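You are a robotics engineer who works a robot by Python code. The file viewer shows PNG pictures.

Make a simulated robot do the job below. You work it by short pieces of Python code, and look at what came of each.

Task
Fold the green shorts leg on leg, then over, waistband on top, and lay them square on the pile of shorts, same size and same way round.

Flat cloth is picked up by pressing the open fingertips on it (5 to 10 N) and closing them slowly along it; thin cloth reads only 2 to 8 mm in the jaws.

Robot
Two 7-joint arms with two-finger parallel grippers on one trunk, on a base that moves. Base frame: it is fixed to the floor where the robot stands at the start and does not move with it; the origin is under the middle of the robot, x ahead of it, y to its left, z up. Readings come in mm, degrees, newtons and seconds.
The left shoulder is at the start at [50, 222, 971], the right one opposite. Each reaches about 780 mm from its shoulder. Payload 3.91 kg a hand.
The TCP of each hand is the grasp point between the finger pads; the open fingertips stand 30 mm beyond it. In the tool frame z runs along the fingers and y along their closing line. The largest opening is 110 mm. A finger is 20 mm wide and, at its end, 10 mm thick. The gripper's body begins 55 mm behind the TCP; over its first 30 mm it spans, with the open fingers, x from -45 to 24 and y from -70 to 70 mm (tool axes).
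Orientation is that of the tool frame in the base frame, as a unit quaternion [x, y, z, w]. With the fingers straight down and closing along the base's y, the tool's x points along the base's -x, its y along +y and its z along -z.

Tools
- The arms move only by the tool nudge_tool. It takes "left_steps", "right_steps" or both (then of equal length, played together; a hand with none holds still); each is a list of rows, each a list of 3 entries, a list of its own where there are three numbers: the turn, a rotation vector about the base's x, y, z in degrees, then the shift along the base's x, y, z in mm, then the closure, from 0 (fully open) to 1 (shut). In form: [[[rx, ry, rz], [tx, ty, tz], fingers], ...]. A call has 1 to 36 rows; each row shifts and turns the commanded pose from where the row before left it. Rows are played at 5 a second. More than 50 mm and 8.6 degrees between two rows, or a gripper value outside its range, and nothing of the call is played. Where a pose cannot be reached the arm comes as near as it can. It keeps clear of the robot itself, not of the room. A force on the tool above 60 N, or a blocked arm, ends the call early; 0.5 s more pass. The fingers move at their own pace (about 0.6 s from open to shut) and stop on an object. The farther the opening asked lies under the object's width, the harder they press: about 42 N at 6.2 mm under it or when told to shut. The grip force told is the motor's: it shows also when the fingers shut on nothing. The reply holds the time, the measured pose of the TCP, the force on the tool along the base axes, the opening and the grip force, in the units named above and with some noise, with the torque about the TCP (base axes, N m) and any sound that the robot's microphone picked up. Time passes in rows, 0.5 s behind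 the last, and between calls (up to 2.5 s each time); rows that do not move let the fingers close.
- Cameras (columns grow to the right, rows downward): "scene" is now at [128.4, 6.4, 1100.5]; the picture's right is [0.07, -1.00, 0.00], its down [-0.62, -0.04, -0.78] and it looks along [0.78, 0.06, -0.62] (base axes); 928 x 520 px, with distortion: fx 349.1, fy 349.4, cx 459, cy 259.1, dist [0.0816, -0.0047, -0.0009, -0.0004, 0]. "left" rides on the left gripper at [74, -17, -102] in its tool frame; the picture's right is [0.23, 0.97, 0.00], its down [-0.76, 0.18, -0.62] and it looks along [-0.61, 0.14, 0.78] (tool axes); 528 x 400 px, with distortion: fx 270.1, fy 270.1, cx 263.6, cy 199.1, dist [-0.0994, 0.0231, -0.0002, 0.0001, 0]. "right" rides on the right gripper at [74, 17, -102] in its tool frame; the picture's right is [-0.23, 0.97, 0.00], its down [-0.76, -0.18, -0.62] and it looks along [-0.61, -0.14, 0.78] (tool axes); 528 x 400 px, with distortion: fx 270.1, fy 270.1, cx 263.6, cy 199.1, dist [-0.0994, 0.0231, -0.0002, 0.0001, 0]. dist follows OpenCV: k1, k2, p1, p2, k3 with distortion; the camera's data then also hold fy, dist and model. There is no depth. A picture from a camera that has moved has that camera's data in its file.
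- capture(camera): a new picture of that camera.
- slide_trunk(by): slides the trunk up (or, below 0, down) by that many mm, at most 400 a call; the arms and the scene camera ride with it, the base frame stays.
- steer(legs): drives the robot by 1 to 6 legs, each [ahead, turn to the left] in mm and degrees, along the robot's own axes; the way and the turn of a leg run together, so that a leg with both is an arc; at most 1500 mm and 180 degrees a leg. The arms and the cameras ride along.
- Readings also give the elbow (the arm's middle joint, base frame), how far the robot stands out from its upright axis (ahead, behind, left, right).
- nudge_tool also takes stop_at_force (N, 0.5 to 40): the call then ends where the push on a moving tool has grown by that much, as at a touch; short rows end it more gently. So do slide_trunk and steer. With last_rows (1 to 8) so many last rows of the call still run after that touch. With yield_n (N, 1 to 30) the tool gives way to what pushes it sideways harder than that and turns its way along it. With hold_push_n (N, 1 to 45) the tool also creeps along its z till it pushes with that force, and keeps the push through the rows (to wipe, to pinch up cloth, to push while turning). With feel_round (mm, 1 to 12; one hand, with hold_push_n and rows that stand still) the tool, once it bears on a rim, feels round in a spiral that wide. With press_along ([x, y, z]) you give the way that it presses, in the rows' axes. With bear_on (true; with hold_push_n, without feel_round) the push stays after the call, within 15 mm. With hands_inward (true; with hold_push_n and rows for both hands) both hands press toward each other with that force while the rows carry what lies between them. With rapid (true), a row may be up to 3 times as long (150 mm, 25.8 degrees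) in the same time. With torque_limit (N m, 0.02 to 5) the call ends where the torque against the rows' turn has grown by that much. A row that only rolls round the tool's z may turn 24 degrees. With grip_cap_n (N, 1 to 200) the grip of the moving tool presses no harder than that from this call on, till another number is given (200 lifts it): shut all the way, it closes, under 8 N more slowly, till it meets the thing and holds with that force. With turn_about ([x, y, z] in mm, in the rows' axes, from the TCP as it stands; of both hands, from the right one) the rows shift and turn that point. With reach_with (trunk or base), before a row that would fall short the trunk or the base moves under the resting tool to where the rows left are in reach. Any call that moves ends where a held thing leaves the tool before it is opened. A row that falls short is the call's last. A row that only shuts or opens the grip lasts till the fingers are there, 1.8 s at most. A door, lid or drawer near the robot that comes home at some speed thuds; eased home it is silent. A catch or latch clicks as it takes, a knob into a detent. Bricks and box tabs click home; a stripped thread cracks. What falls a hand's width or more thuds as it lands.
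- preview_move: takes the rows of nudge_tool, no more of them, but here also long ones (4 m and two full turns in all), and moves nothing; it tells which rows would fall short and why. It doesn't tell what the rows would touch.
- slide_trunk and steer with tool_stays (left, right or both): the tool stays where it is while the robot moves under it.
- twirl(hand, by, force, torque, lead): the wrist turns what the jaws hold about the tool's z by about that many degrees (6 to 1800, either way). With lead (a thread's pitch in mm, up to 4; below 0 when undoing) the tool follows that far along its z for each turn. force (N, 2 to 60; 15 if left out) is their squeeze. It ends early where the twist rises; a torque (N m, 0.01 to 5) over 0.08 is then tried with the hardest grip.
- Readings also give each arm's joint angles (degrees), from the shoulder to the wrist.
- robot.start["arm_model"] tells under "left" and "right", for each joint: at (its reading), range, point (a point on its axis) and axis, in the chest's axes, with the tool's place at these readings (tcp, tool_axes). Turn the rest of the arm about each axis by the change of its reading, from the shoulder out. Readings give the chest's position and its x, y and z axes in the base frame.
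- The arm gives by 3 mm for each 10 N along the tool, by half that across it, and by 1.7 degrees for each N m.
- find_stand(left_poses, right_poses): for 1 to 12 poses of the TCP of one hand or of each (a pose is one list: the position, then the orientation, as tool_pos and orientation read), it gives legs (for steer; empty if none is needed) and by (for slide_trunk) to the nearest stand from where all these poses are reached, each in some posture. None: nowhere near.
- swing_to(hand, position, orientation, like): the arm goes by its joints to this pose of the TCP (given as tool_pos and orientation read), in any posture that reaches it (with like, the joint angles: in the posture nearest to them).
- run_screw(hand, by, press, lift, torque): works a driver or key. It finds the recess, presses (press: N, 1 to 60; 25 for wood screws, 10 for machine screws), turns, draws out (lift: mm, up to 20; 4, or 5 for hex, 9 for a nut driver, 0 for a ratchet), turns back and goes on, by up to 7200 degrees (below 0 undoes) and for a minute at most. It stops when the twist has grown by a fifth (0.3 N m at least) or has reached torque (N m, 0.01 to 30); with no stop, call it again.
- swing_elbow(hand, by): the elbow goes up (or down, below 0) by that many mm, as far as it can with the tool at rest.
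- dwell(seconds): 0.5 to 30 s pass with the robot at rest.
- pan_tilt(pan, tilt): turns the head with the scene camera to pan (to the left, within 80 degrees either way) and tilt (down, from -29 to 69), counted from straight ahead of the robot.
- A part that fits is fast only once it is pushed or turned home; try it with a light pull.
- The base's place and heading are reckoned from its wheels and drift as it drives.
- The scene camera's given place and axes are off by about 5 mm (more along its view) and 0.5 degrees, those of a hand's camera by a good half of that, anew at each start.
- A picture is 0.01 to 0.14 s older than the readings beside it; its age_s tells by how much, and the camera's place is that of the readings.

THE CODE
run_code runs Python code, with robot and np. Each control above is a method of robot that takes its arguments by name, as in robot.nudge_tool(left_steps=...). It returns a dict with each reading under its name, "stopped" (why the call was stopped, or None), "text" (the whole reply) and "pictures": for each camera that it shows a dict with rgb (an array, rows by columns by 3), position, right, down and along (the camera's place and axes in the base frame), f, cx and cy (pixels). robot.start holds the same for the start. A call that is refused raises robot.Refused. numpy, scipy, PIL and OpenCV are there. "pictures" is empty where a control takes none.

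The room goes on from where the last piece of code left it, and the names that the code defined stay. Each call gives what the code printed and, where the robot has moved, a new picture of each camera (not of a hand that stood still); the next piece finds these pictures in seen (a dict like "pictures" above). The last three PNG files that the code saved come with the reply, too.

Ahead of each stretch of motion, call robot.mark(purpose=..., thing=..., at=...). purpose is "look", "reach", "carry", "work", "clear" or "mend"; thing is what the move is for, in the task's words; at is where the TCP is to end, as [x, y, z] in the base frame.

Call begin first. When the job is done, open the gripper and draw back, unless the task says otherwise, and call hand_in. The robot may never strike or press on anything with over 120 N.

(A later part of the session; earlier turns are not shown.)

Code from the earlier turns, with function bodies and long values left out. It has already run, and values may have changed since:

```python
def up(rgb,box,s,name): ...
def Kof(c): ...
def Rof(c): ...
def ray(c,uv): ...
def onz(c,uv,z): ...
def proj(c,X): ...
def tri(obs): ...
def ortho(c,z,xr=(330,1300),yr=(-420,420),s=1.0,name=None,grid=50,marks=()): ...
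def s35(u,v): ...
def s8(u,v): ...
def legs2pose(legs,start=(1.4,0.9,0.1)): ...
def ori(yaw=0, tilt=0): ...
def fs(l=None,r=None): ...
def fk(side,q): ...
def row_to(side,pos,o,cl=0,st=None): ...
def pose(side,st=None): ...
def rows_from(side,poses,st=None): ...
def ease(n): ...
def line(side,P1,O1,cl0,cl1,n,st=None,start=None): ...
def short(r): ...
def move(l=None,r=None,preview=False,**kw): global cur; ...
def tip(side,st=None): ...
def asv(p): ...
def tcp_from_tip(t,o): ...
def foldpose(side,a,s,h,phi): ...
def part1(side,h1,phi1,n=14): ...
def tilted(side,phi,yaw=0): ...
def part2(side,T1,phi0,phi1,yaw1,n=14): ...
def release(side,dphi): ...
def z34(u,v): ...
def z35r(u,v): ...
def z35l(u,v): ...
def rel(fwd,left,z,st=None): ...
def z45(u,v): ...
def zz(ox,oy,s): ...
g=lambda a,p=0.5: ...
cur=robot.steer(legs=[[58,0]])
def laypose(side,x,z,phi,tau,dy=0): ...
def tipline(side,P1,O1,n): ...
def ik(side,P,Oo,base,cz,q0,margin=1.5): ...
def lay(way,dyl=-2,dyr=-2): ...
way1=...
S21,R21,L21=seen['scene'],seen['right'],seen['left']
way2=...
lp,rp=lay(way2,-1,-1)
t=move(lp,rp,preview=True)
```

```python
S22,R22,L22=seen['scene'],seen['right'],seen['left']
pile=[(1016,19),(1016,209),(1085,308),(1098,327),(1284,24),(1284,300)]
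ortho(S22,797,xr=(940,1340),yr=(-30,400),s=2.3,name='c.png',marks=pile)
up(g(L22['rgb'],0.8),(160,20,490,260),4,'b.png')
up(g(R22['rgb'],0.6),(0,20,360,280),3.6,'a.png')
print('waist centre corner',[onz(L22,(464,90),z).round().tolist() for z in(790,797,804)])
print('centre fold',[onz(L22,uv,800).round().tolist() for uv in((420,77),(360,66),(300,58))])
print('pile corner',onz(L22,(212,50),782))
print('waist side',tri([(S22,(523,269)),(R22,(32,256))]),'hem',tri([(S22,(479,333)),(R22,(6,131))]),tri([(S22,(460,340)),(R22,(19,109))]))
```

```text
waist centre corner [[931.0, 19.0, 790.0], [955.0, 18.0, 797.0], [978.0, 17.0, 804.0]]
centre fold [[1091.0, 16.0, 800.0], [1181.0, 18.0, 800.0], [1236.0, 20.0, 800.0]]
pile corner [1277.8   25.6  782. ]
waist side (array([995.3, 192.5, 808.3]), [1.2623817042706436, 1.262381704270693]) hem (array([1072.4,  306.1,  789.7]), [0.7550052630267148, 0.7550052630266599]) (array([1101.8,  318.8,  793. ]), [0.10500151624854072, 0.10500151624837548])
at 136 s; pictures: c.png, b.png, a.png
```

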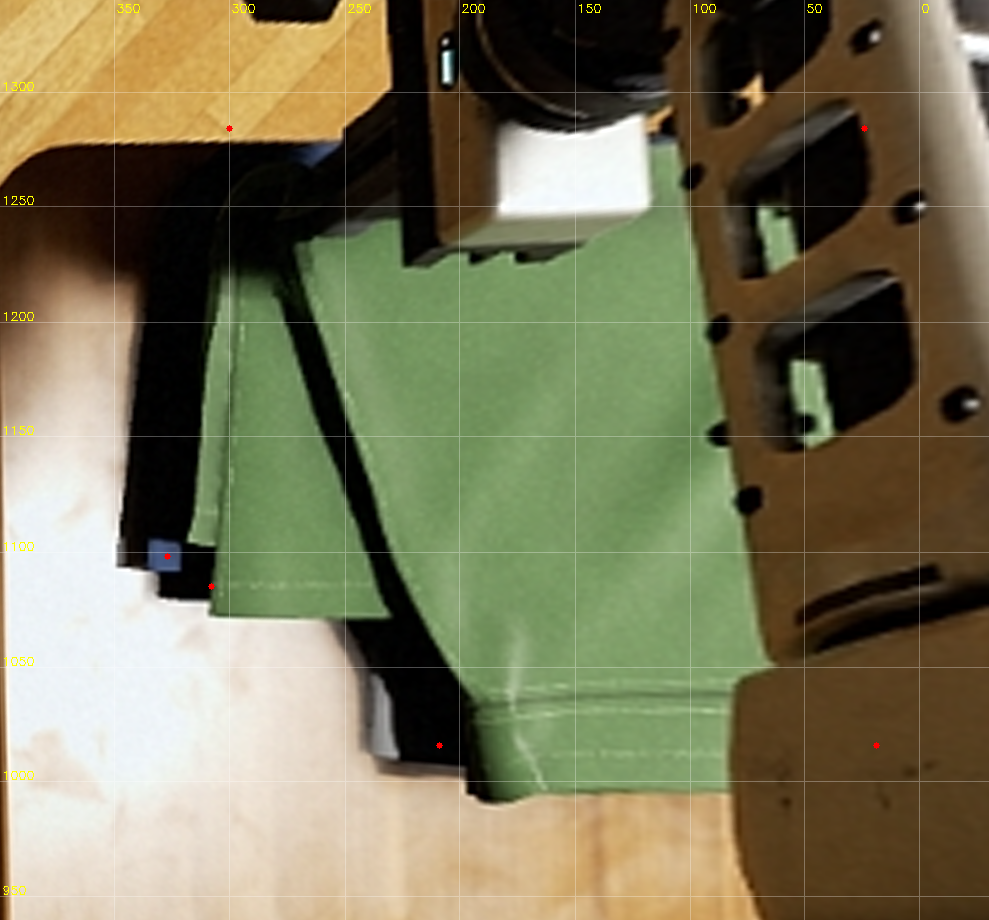

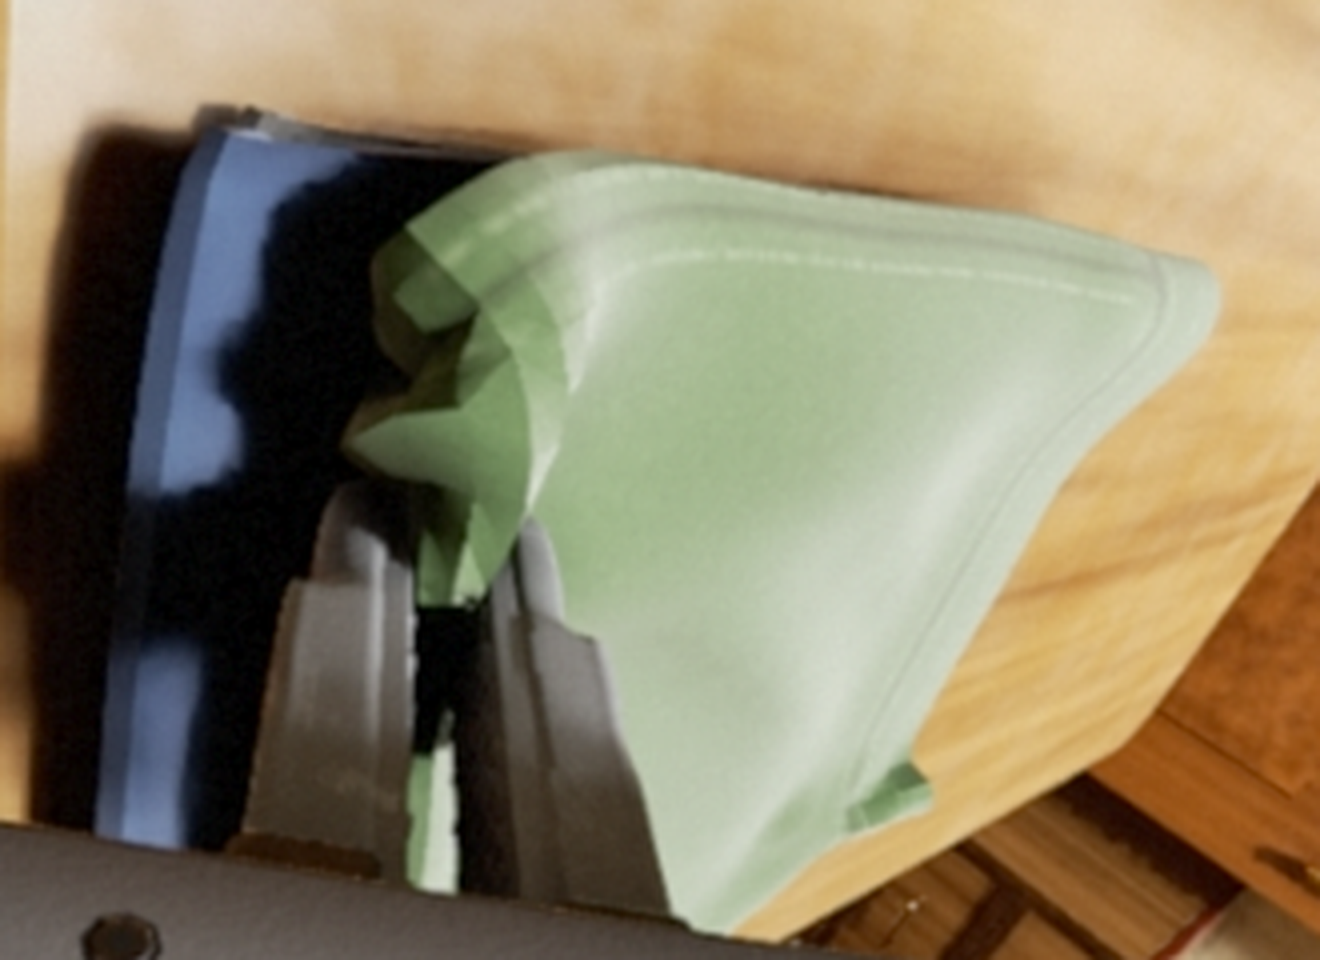

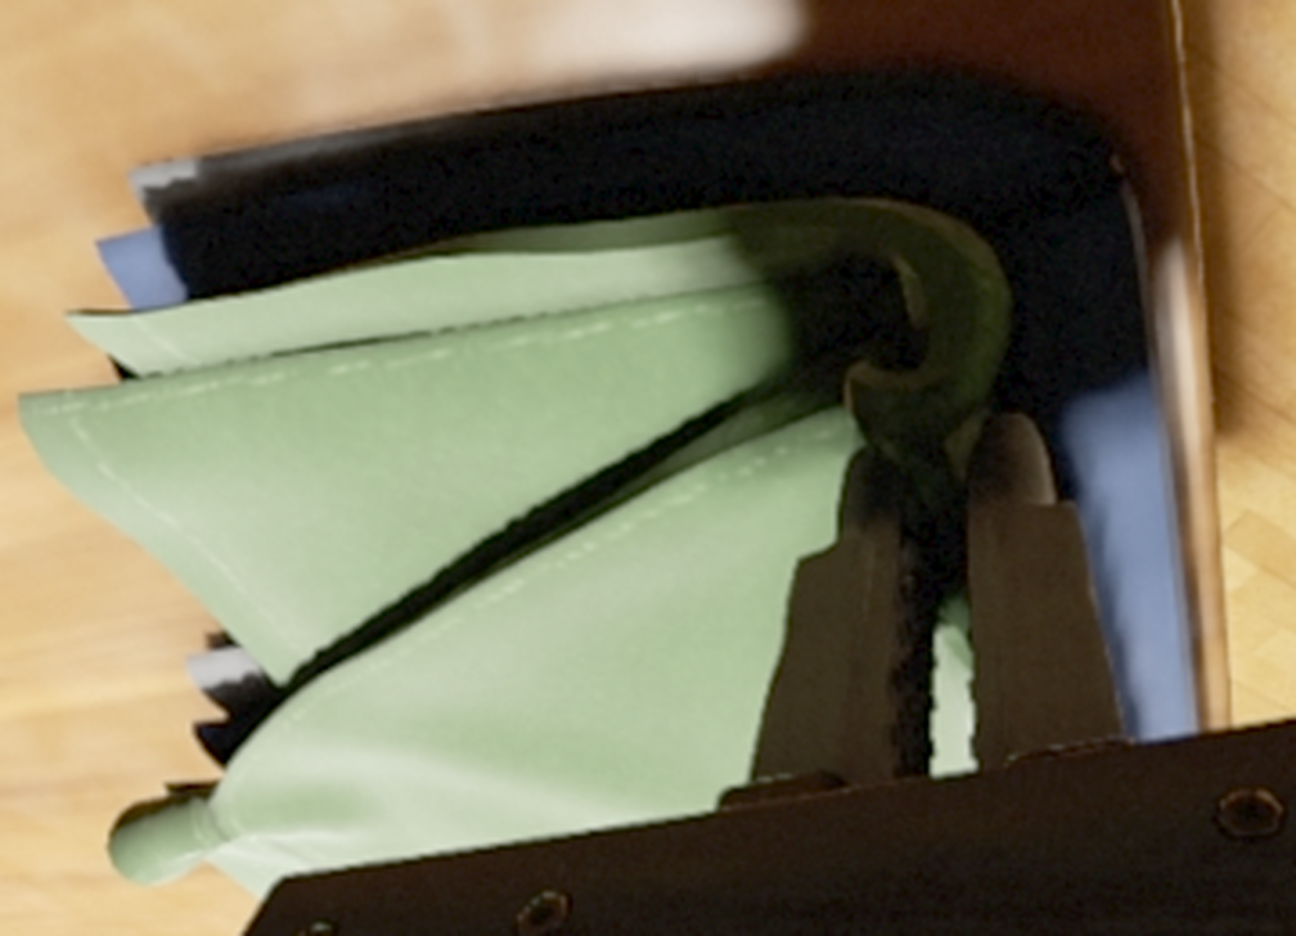

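```python
way3=[(1257,810,35,3,3,4),(1262,808,35,4,1.5,4),(1266,806,35,4,0,4)]
lp,rp=lay(way3,2,3)
c45=1-45/110
def LP(x,z,phi,tau,c,dy=2): return (*laypose('left',x,z,phi,tau,dy),c)
def RP(x,z,phi,tau,c,dy=3): return (*laypose('right',x,z,phi,tau,dy),c)
lq=[LP(1266,806,35,4,1.0),LP(1266,806,35,4,1.0),LP(1266,806,35,4,1.0),LP(1266,806,35,4,1.0),LP(1266,808,35,4,0.8),LP(1266,811,35,4,c45),LP(1268,814,35,4,c45),LP(1278,828,35,4,c45),LP(1293,850,33,4,c45),LP(1308,880,28,3,0.5,8),LP(1318,915,21,2,0.4,20),LP(1322,950,14,1,0.3,36),LP(1322,980,7,0,0.3,52),LP(1320,1000,2,0,0.3,62)]
rq=[RP(1267,807,-0.5,4,0.8),RP(1268,808,-1,4,c45),RP(1268,812,-1,4,c45),RP(1268,830,-1,4,c45),RP(1268,855,-1,4,c45),RP(1262,882,-1,4,0.5,6),RP(1240,910,0,3,0.4,14),RP(1205,932,0,2,0.3,24),RP(1162,950,0,1,0.3,36),RP(1118,965,0,0,0.3,48),RP(1074,978,0,0,0.3,58),RP(1032,988,0,0,0.3,66),RP(998,996,0,0,0.3,72),RP(978,1000,0,0,0.3,75)]
t=move(lp+lq,rp+rq,preview=True)
if 'every row' in t:
    robot.mark(purpose='carry',thing='green shorts, onto the pile',at=rp[-1][0].tolist())
    move(lp,rp)
    if cur['stopped'] is None:
        robot.mark(purpose='clear',thing='green shorts',at=rq[-1][0].tolist())
        move(lq,rq)
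```

```text
every row is in reach
t 136.8 stopped None base [1100.9, 670.0, -89.2]
left [1283.6, 77.1, 831.6] [0.683, -0.664, -0.19, 0.238] F [0.5, 4.5, 4.1] w 8.4 g 34.0 q [72.3, 23.2, -97.9, 34.6, -48.5, 61.8, -4.3] el [1425.0, 357.0, 1092.0]
right [1264.9, 271.9, 836.3] [0.702, 0.711, -0.026, 0.023] F [-3.0, -2.1, 1.8] w 7.5 g 36.5 q [79.7, -20.5, -111.5, 57.0, -92.8, 69.4, -99.3] el [1003.0, 352.0, 1125.0]
["left joints allow a turn about the tool's z of: [170.0, -180.0]", "right joints allow a turn about the tool's z of: [270.0, -70.0]", 'stops so far: 2']
t 140.8 stopped None base [1100.9, 670.0, -89.2]
left [1322.2, 135.2, 1028.7] [0.713, -0.701, -0.007, 0.013] F [1.8, 0.8, -0.7] w 77.1 g 0.1 q [109.5, 34.1, -115.6, 75.6, -69.6, 79.3, 36.2] el [1478.0, 380.0, 1258.0]
right [977.6, 338.1, 1029.0] [0.703, 0.711, 0.005, 0.002] F [0.8, 0.5, -0.9] w 77.1 g 0.1 q [105.1, 43.0, -98.0, 126.8, -79.4, 84.8, -97.3] el [693.0, 390.0, 1239.0]
["left joints allow a turn about the tool's z of: [210.0, -140.0]", "right joints allow a turn about the tool's z of: [290.0, -70.0]", 'stops so far: 2']
at 141 s; pictures: scene, right, left
```

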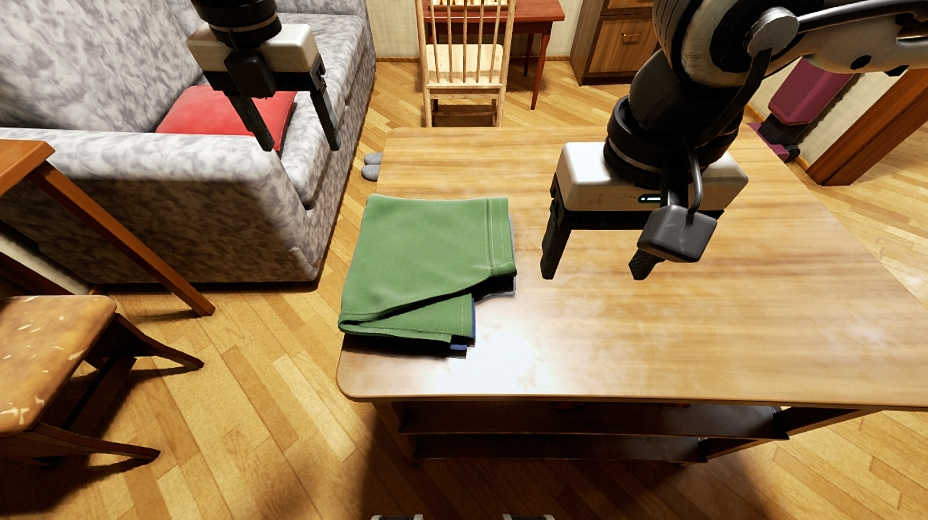

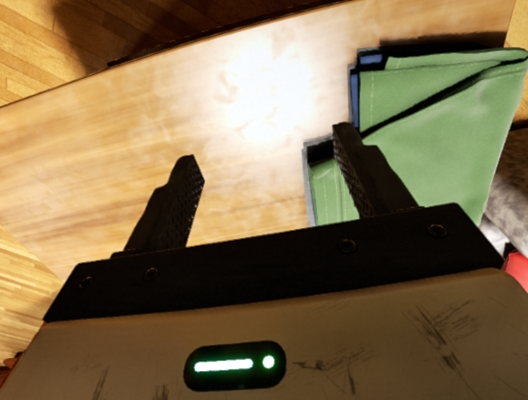

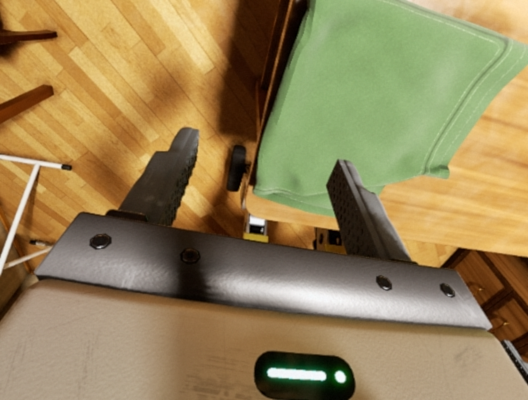

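```python
S23,R23,L23=seen['scene'],seen['right'],seen['left']
up(g(S23['rgb'],0.7),(325,180,535,370),6,'c.png')
up(g(R23['rgb'],0.7),(290,25,528,245),5,'a.png')
up(L23['rgb'],(230,0,528,240),4.4,'b.png')
```

```text
at 141 s; pictures: c.png, a.png, b.png
```

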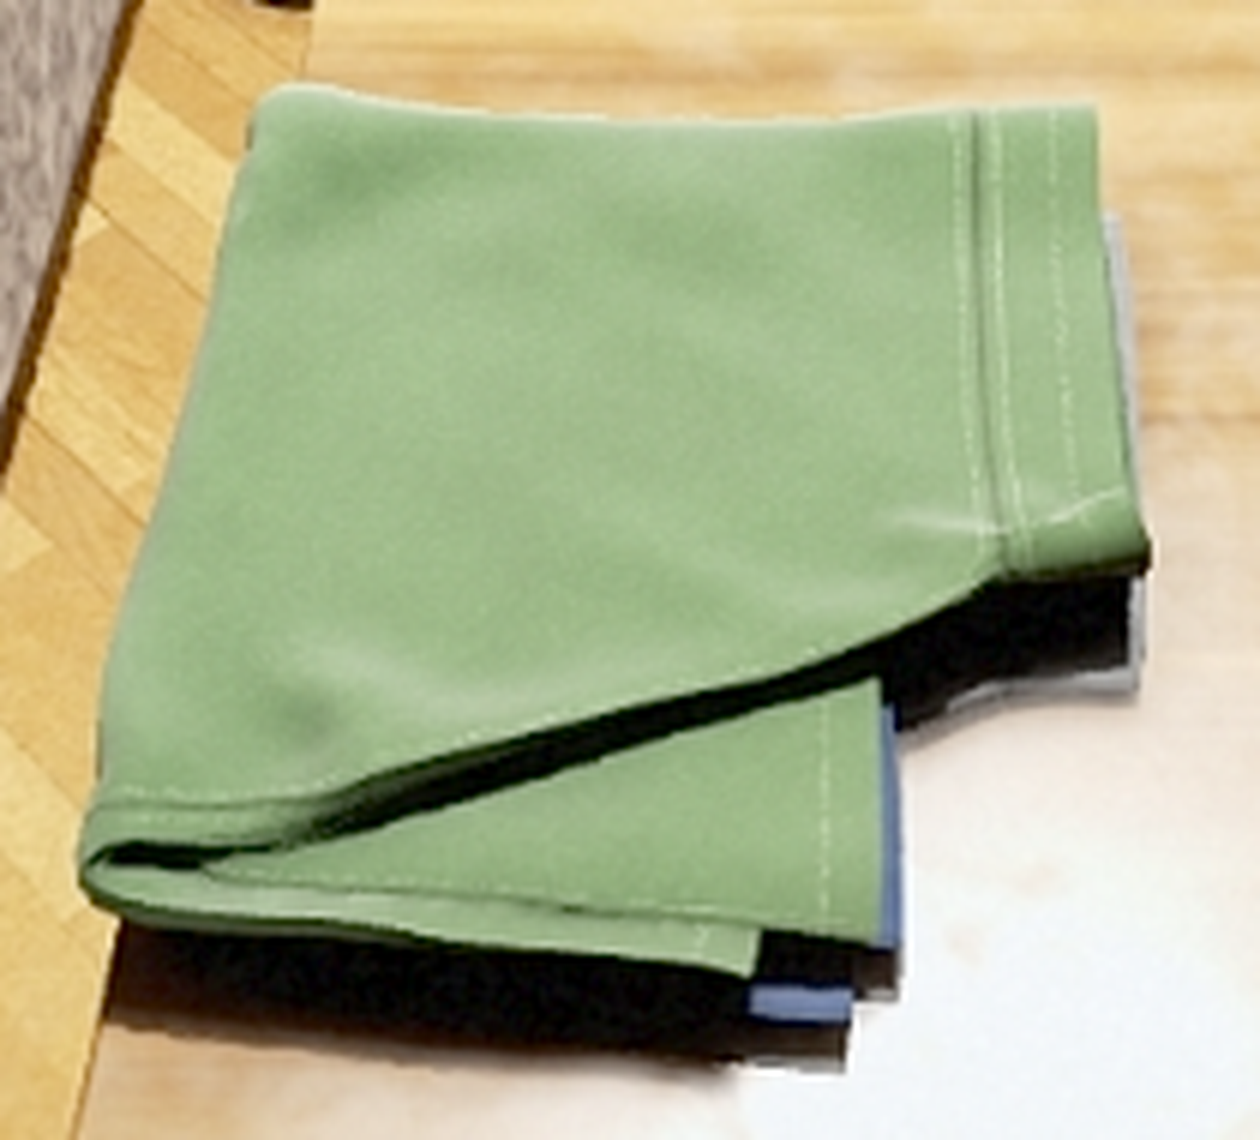

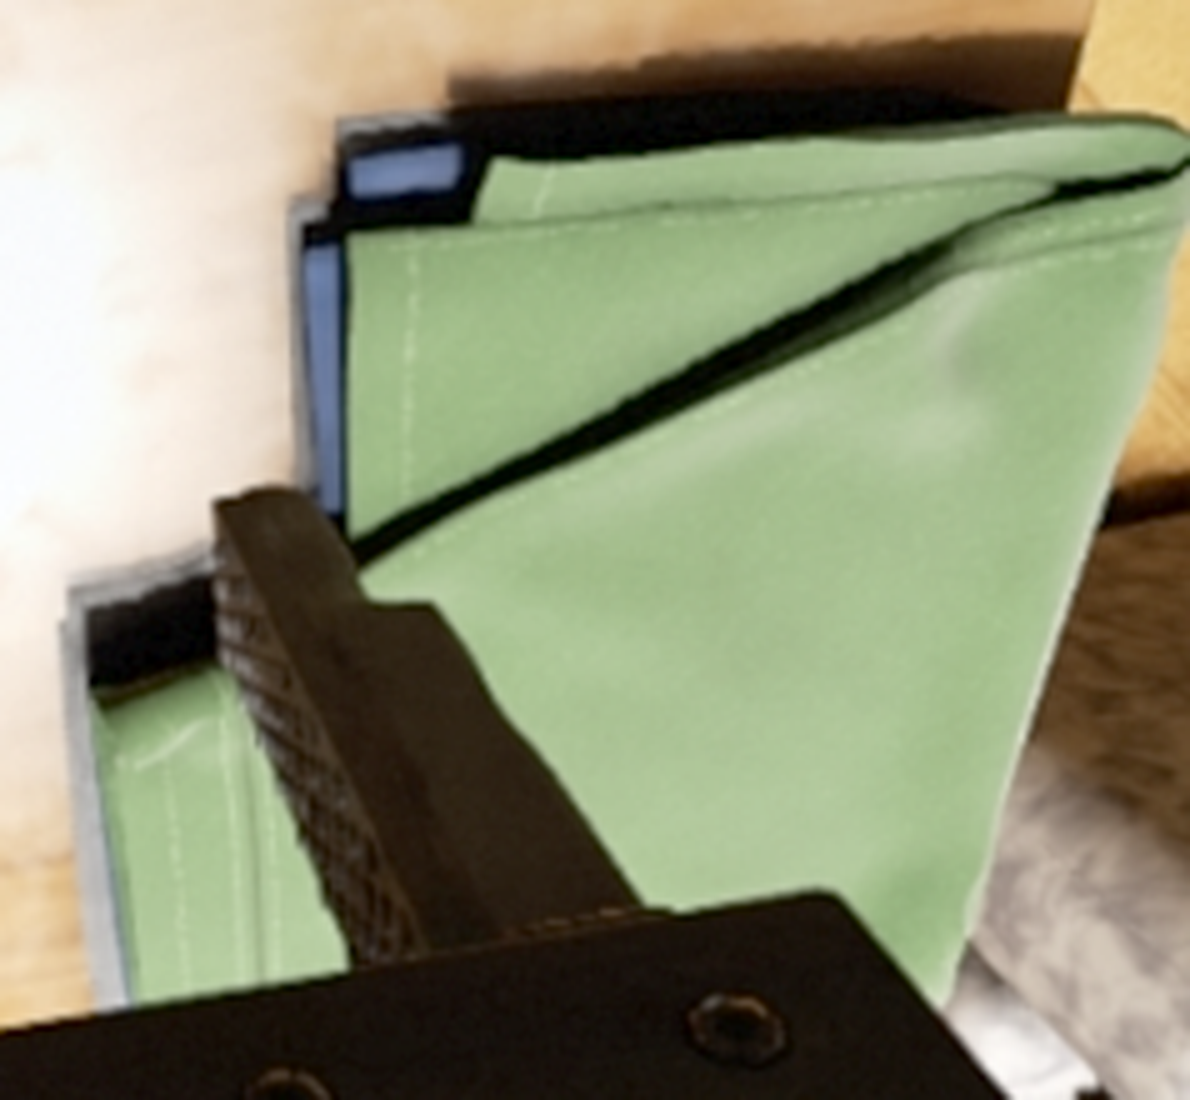

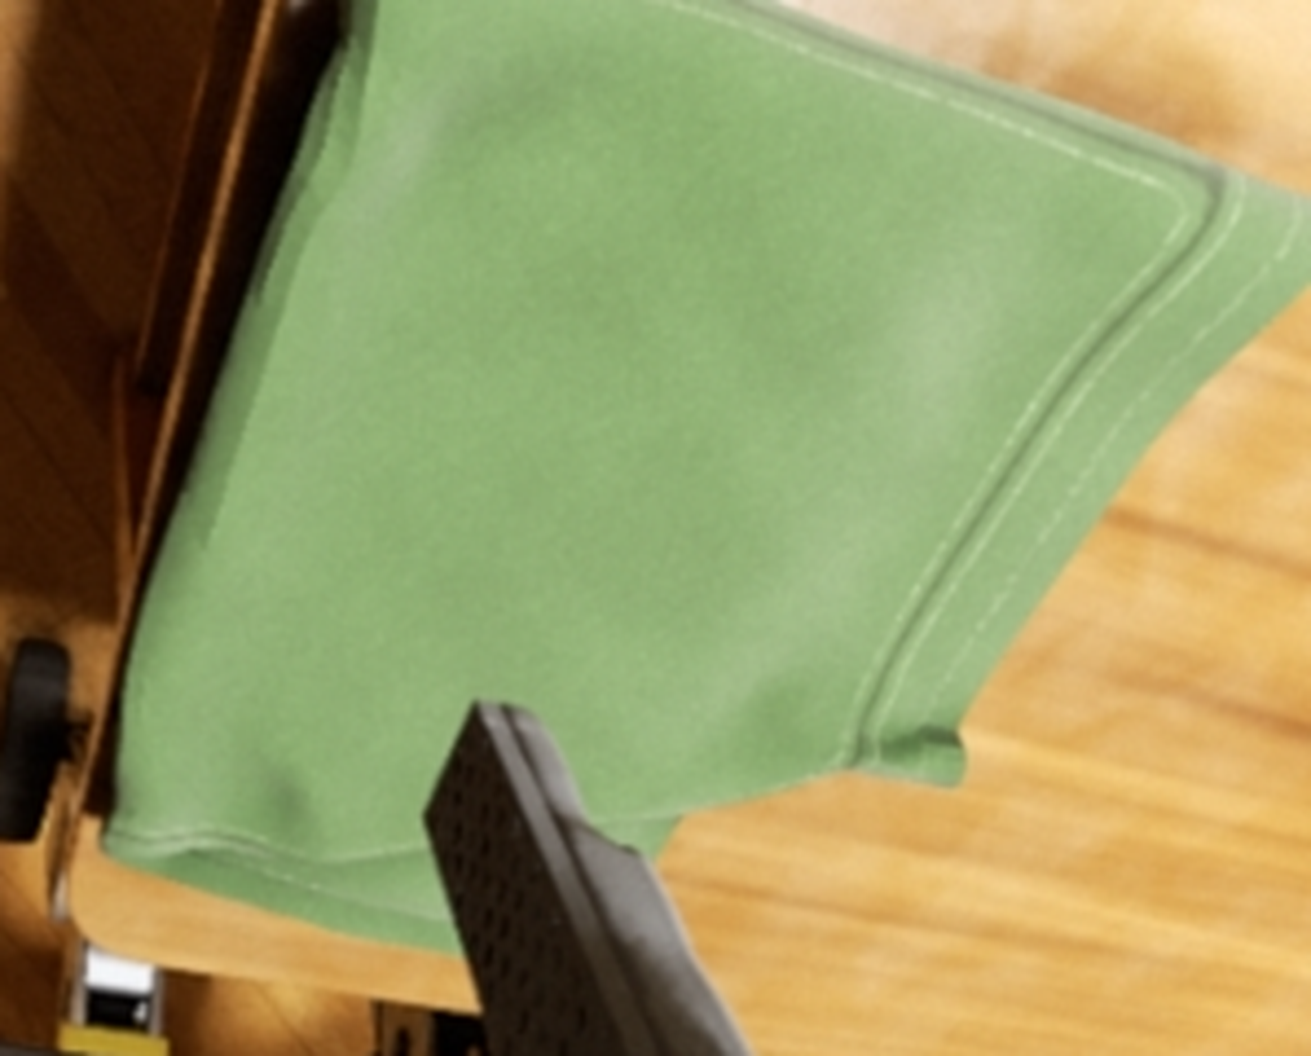

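```python
c=zz(325,180,6); a=zz(290,25,5); b=zz(230,0,4.4)
print('waist side corner',tri([(S23,c(1148,545)),(R23,a(92,695)),(L23,b(962,782))]))
print('seam side',tri([(S23,c(1000,545)),(L23,b(860,762))]))
print('seam centre',tri([(S23,c(975,113)),(L23,b(1218,185))]))
print('hem upper',tri([(S23,c(880,940)),(R23,a(347,233))]),'hem lower',tri([(S23,c(752,977)),(R23,a(492,158))]))
print('fold side corner',tri([(S23,c(80,865)),(R23,a(1195,150)),(L23,b(103,845))]))
print('fold edge',[onz(L23,b(*uv),800).round().tolist() for uv in((345,30),(250,290),(150,570),(115,780))])
print('fold centre corner',onz(S23,c(262,100),812),'waist centre corner',onz(S23,c(1097,105),810))
print('blue hem now',onz(S23,c(851,1020),788),onz(S23,c(898,947),788),'before [1092.1 333.1] [1079.9 311.8]')
print('top heights',tri([(S23,c(1122,490)),(R23,a(125,770))]))
ortho(S23,802,xr=(960,1340),yr=(-30,390),s=2.5,name='c.png',marks=[(1011,16),(1011,210),(1080,312),(1092,333),(1281,20),(1281,305)])
```

```text
waist side corner (array([1010.7,  205.5,  812.9]), [4.497493276304357, 6.921083236569292, 2.5986052935913246])
seam side (array([1051.6,  203.9,  815.2]), [1.6046455220580687, 1.6046455220581393])
seam centre (array([1053. ,   22.8,  809.7]), [3.8991395701232805, 3.8991395701233595])
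hem upper (array([1085.4,  320.8,  811.4]), [0.42220000860711426, 0.4222000086073755]) hem lower (array([1116.8,  331.9,  814.2]), [0.7184568585875012, 0.7184568585875073])
fold side corner (array([1289.2,  300.8,  806.1]), [1.5340531639909993, 0.8899553166354044, 1.3247485919944113])
fold edge [[1287.0, 58.0, 800.0], [1292.0, 120.0, 800.0], [1298.0, 203.0, 800.0], [1291.0, 279.0, 800.0]]
fold centre corner [1289.6   18.3  812. ] waist centre corner [1009.1   14.3  810. ]
blue hem now [1092.   331.8  788. ] [1079.8  311.8  788. ] before [1092.1 333.1] [1079.9 311.8]
top heights (array([1018.3,  201.1,  836.7]), [1.452813299244247, 1.4528132992442935])
at 141 s; pictures: c.png
```

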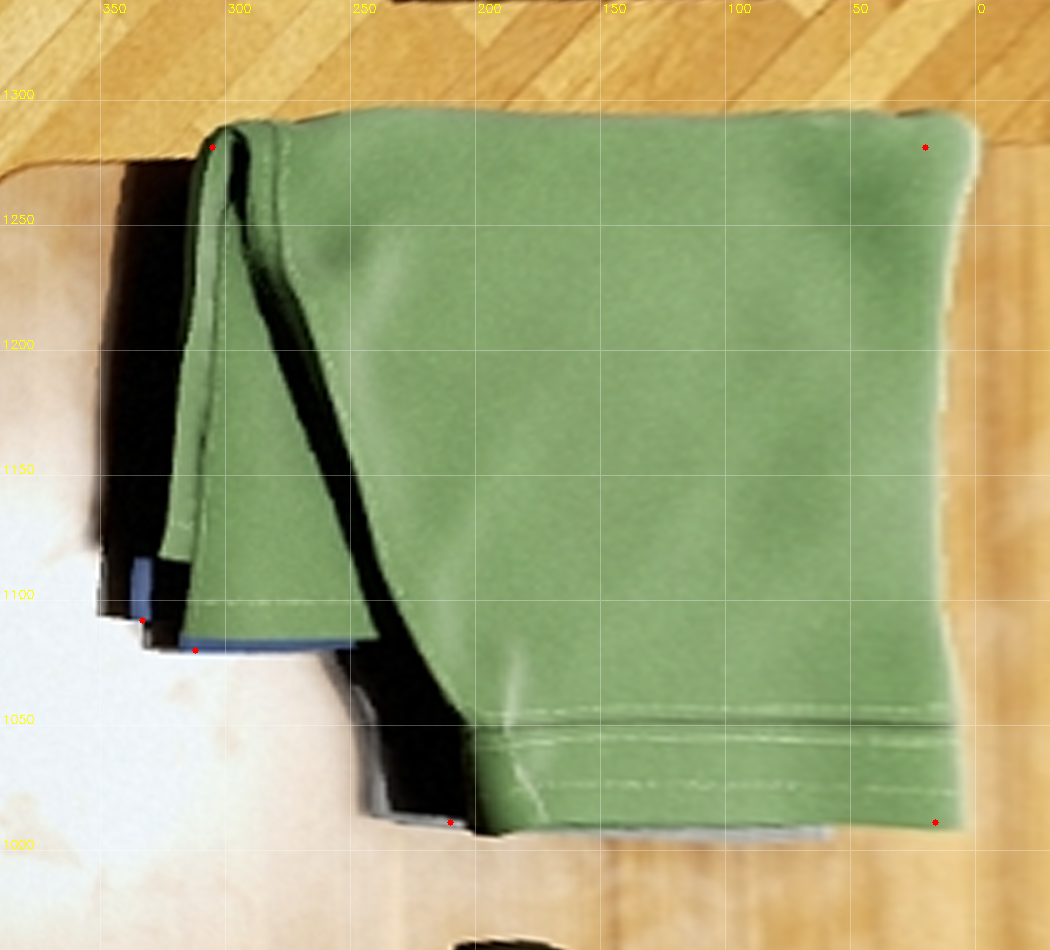

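Request:
hand_in()

```text
Handed in.
```

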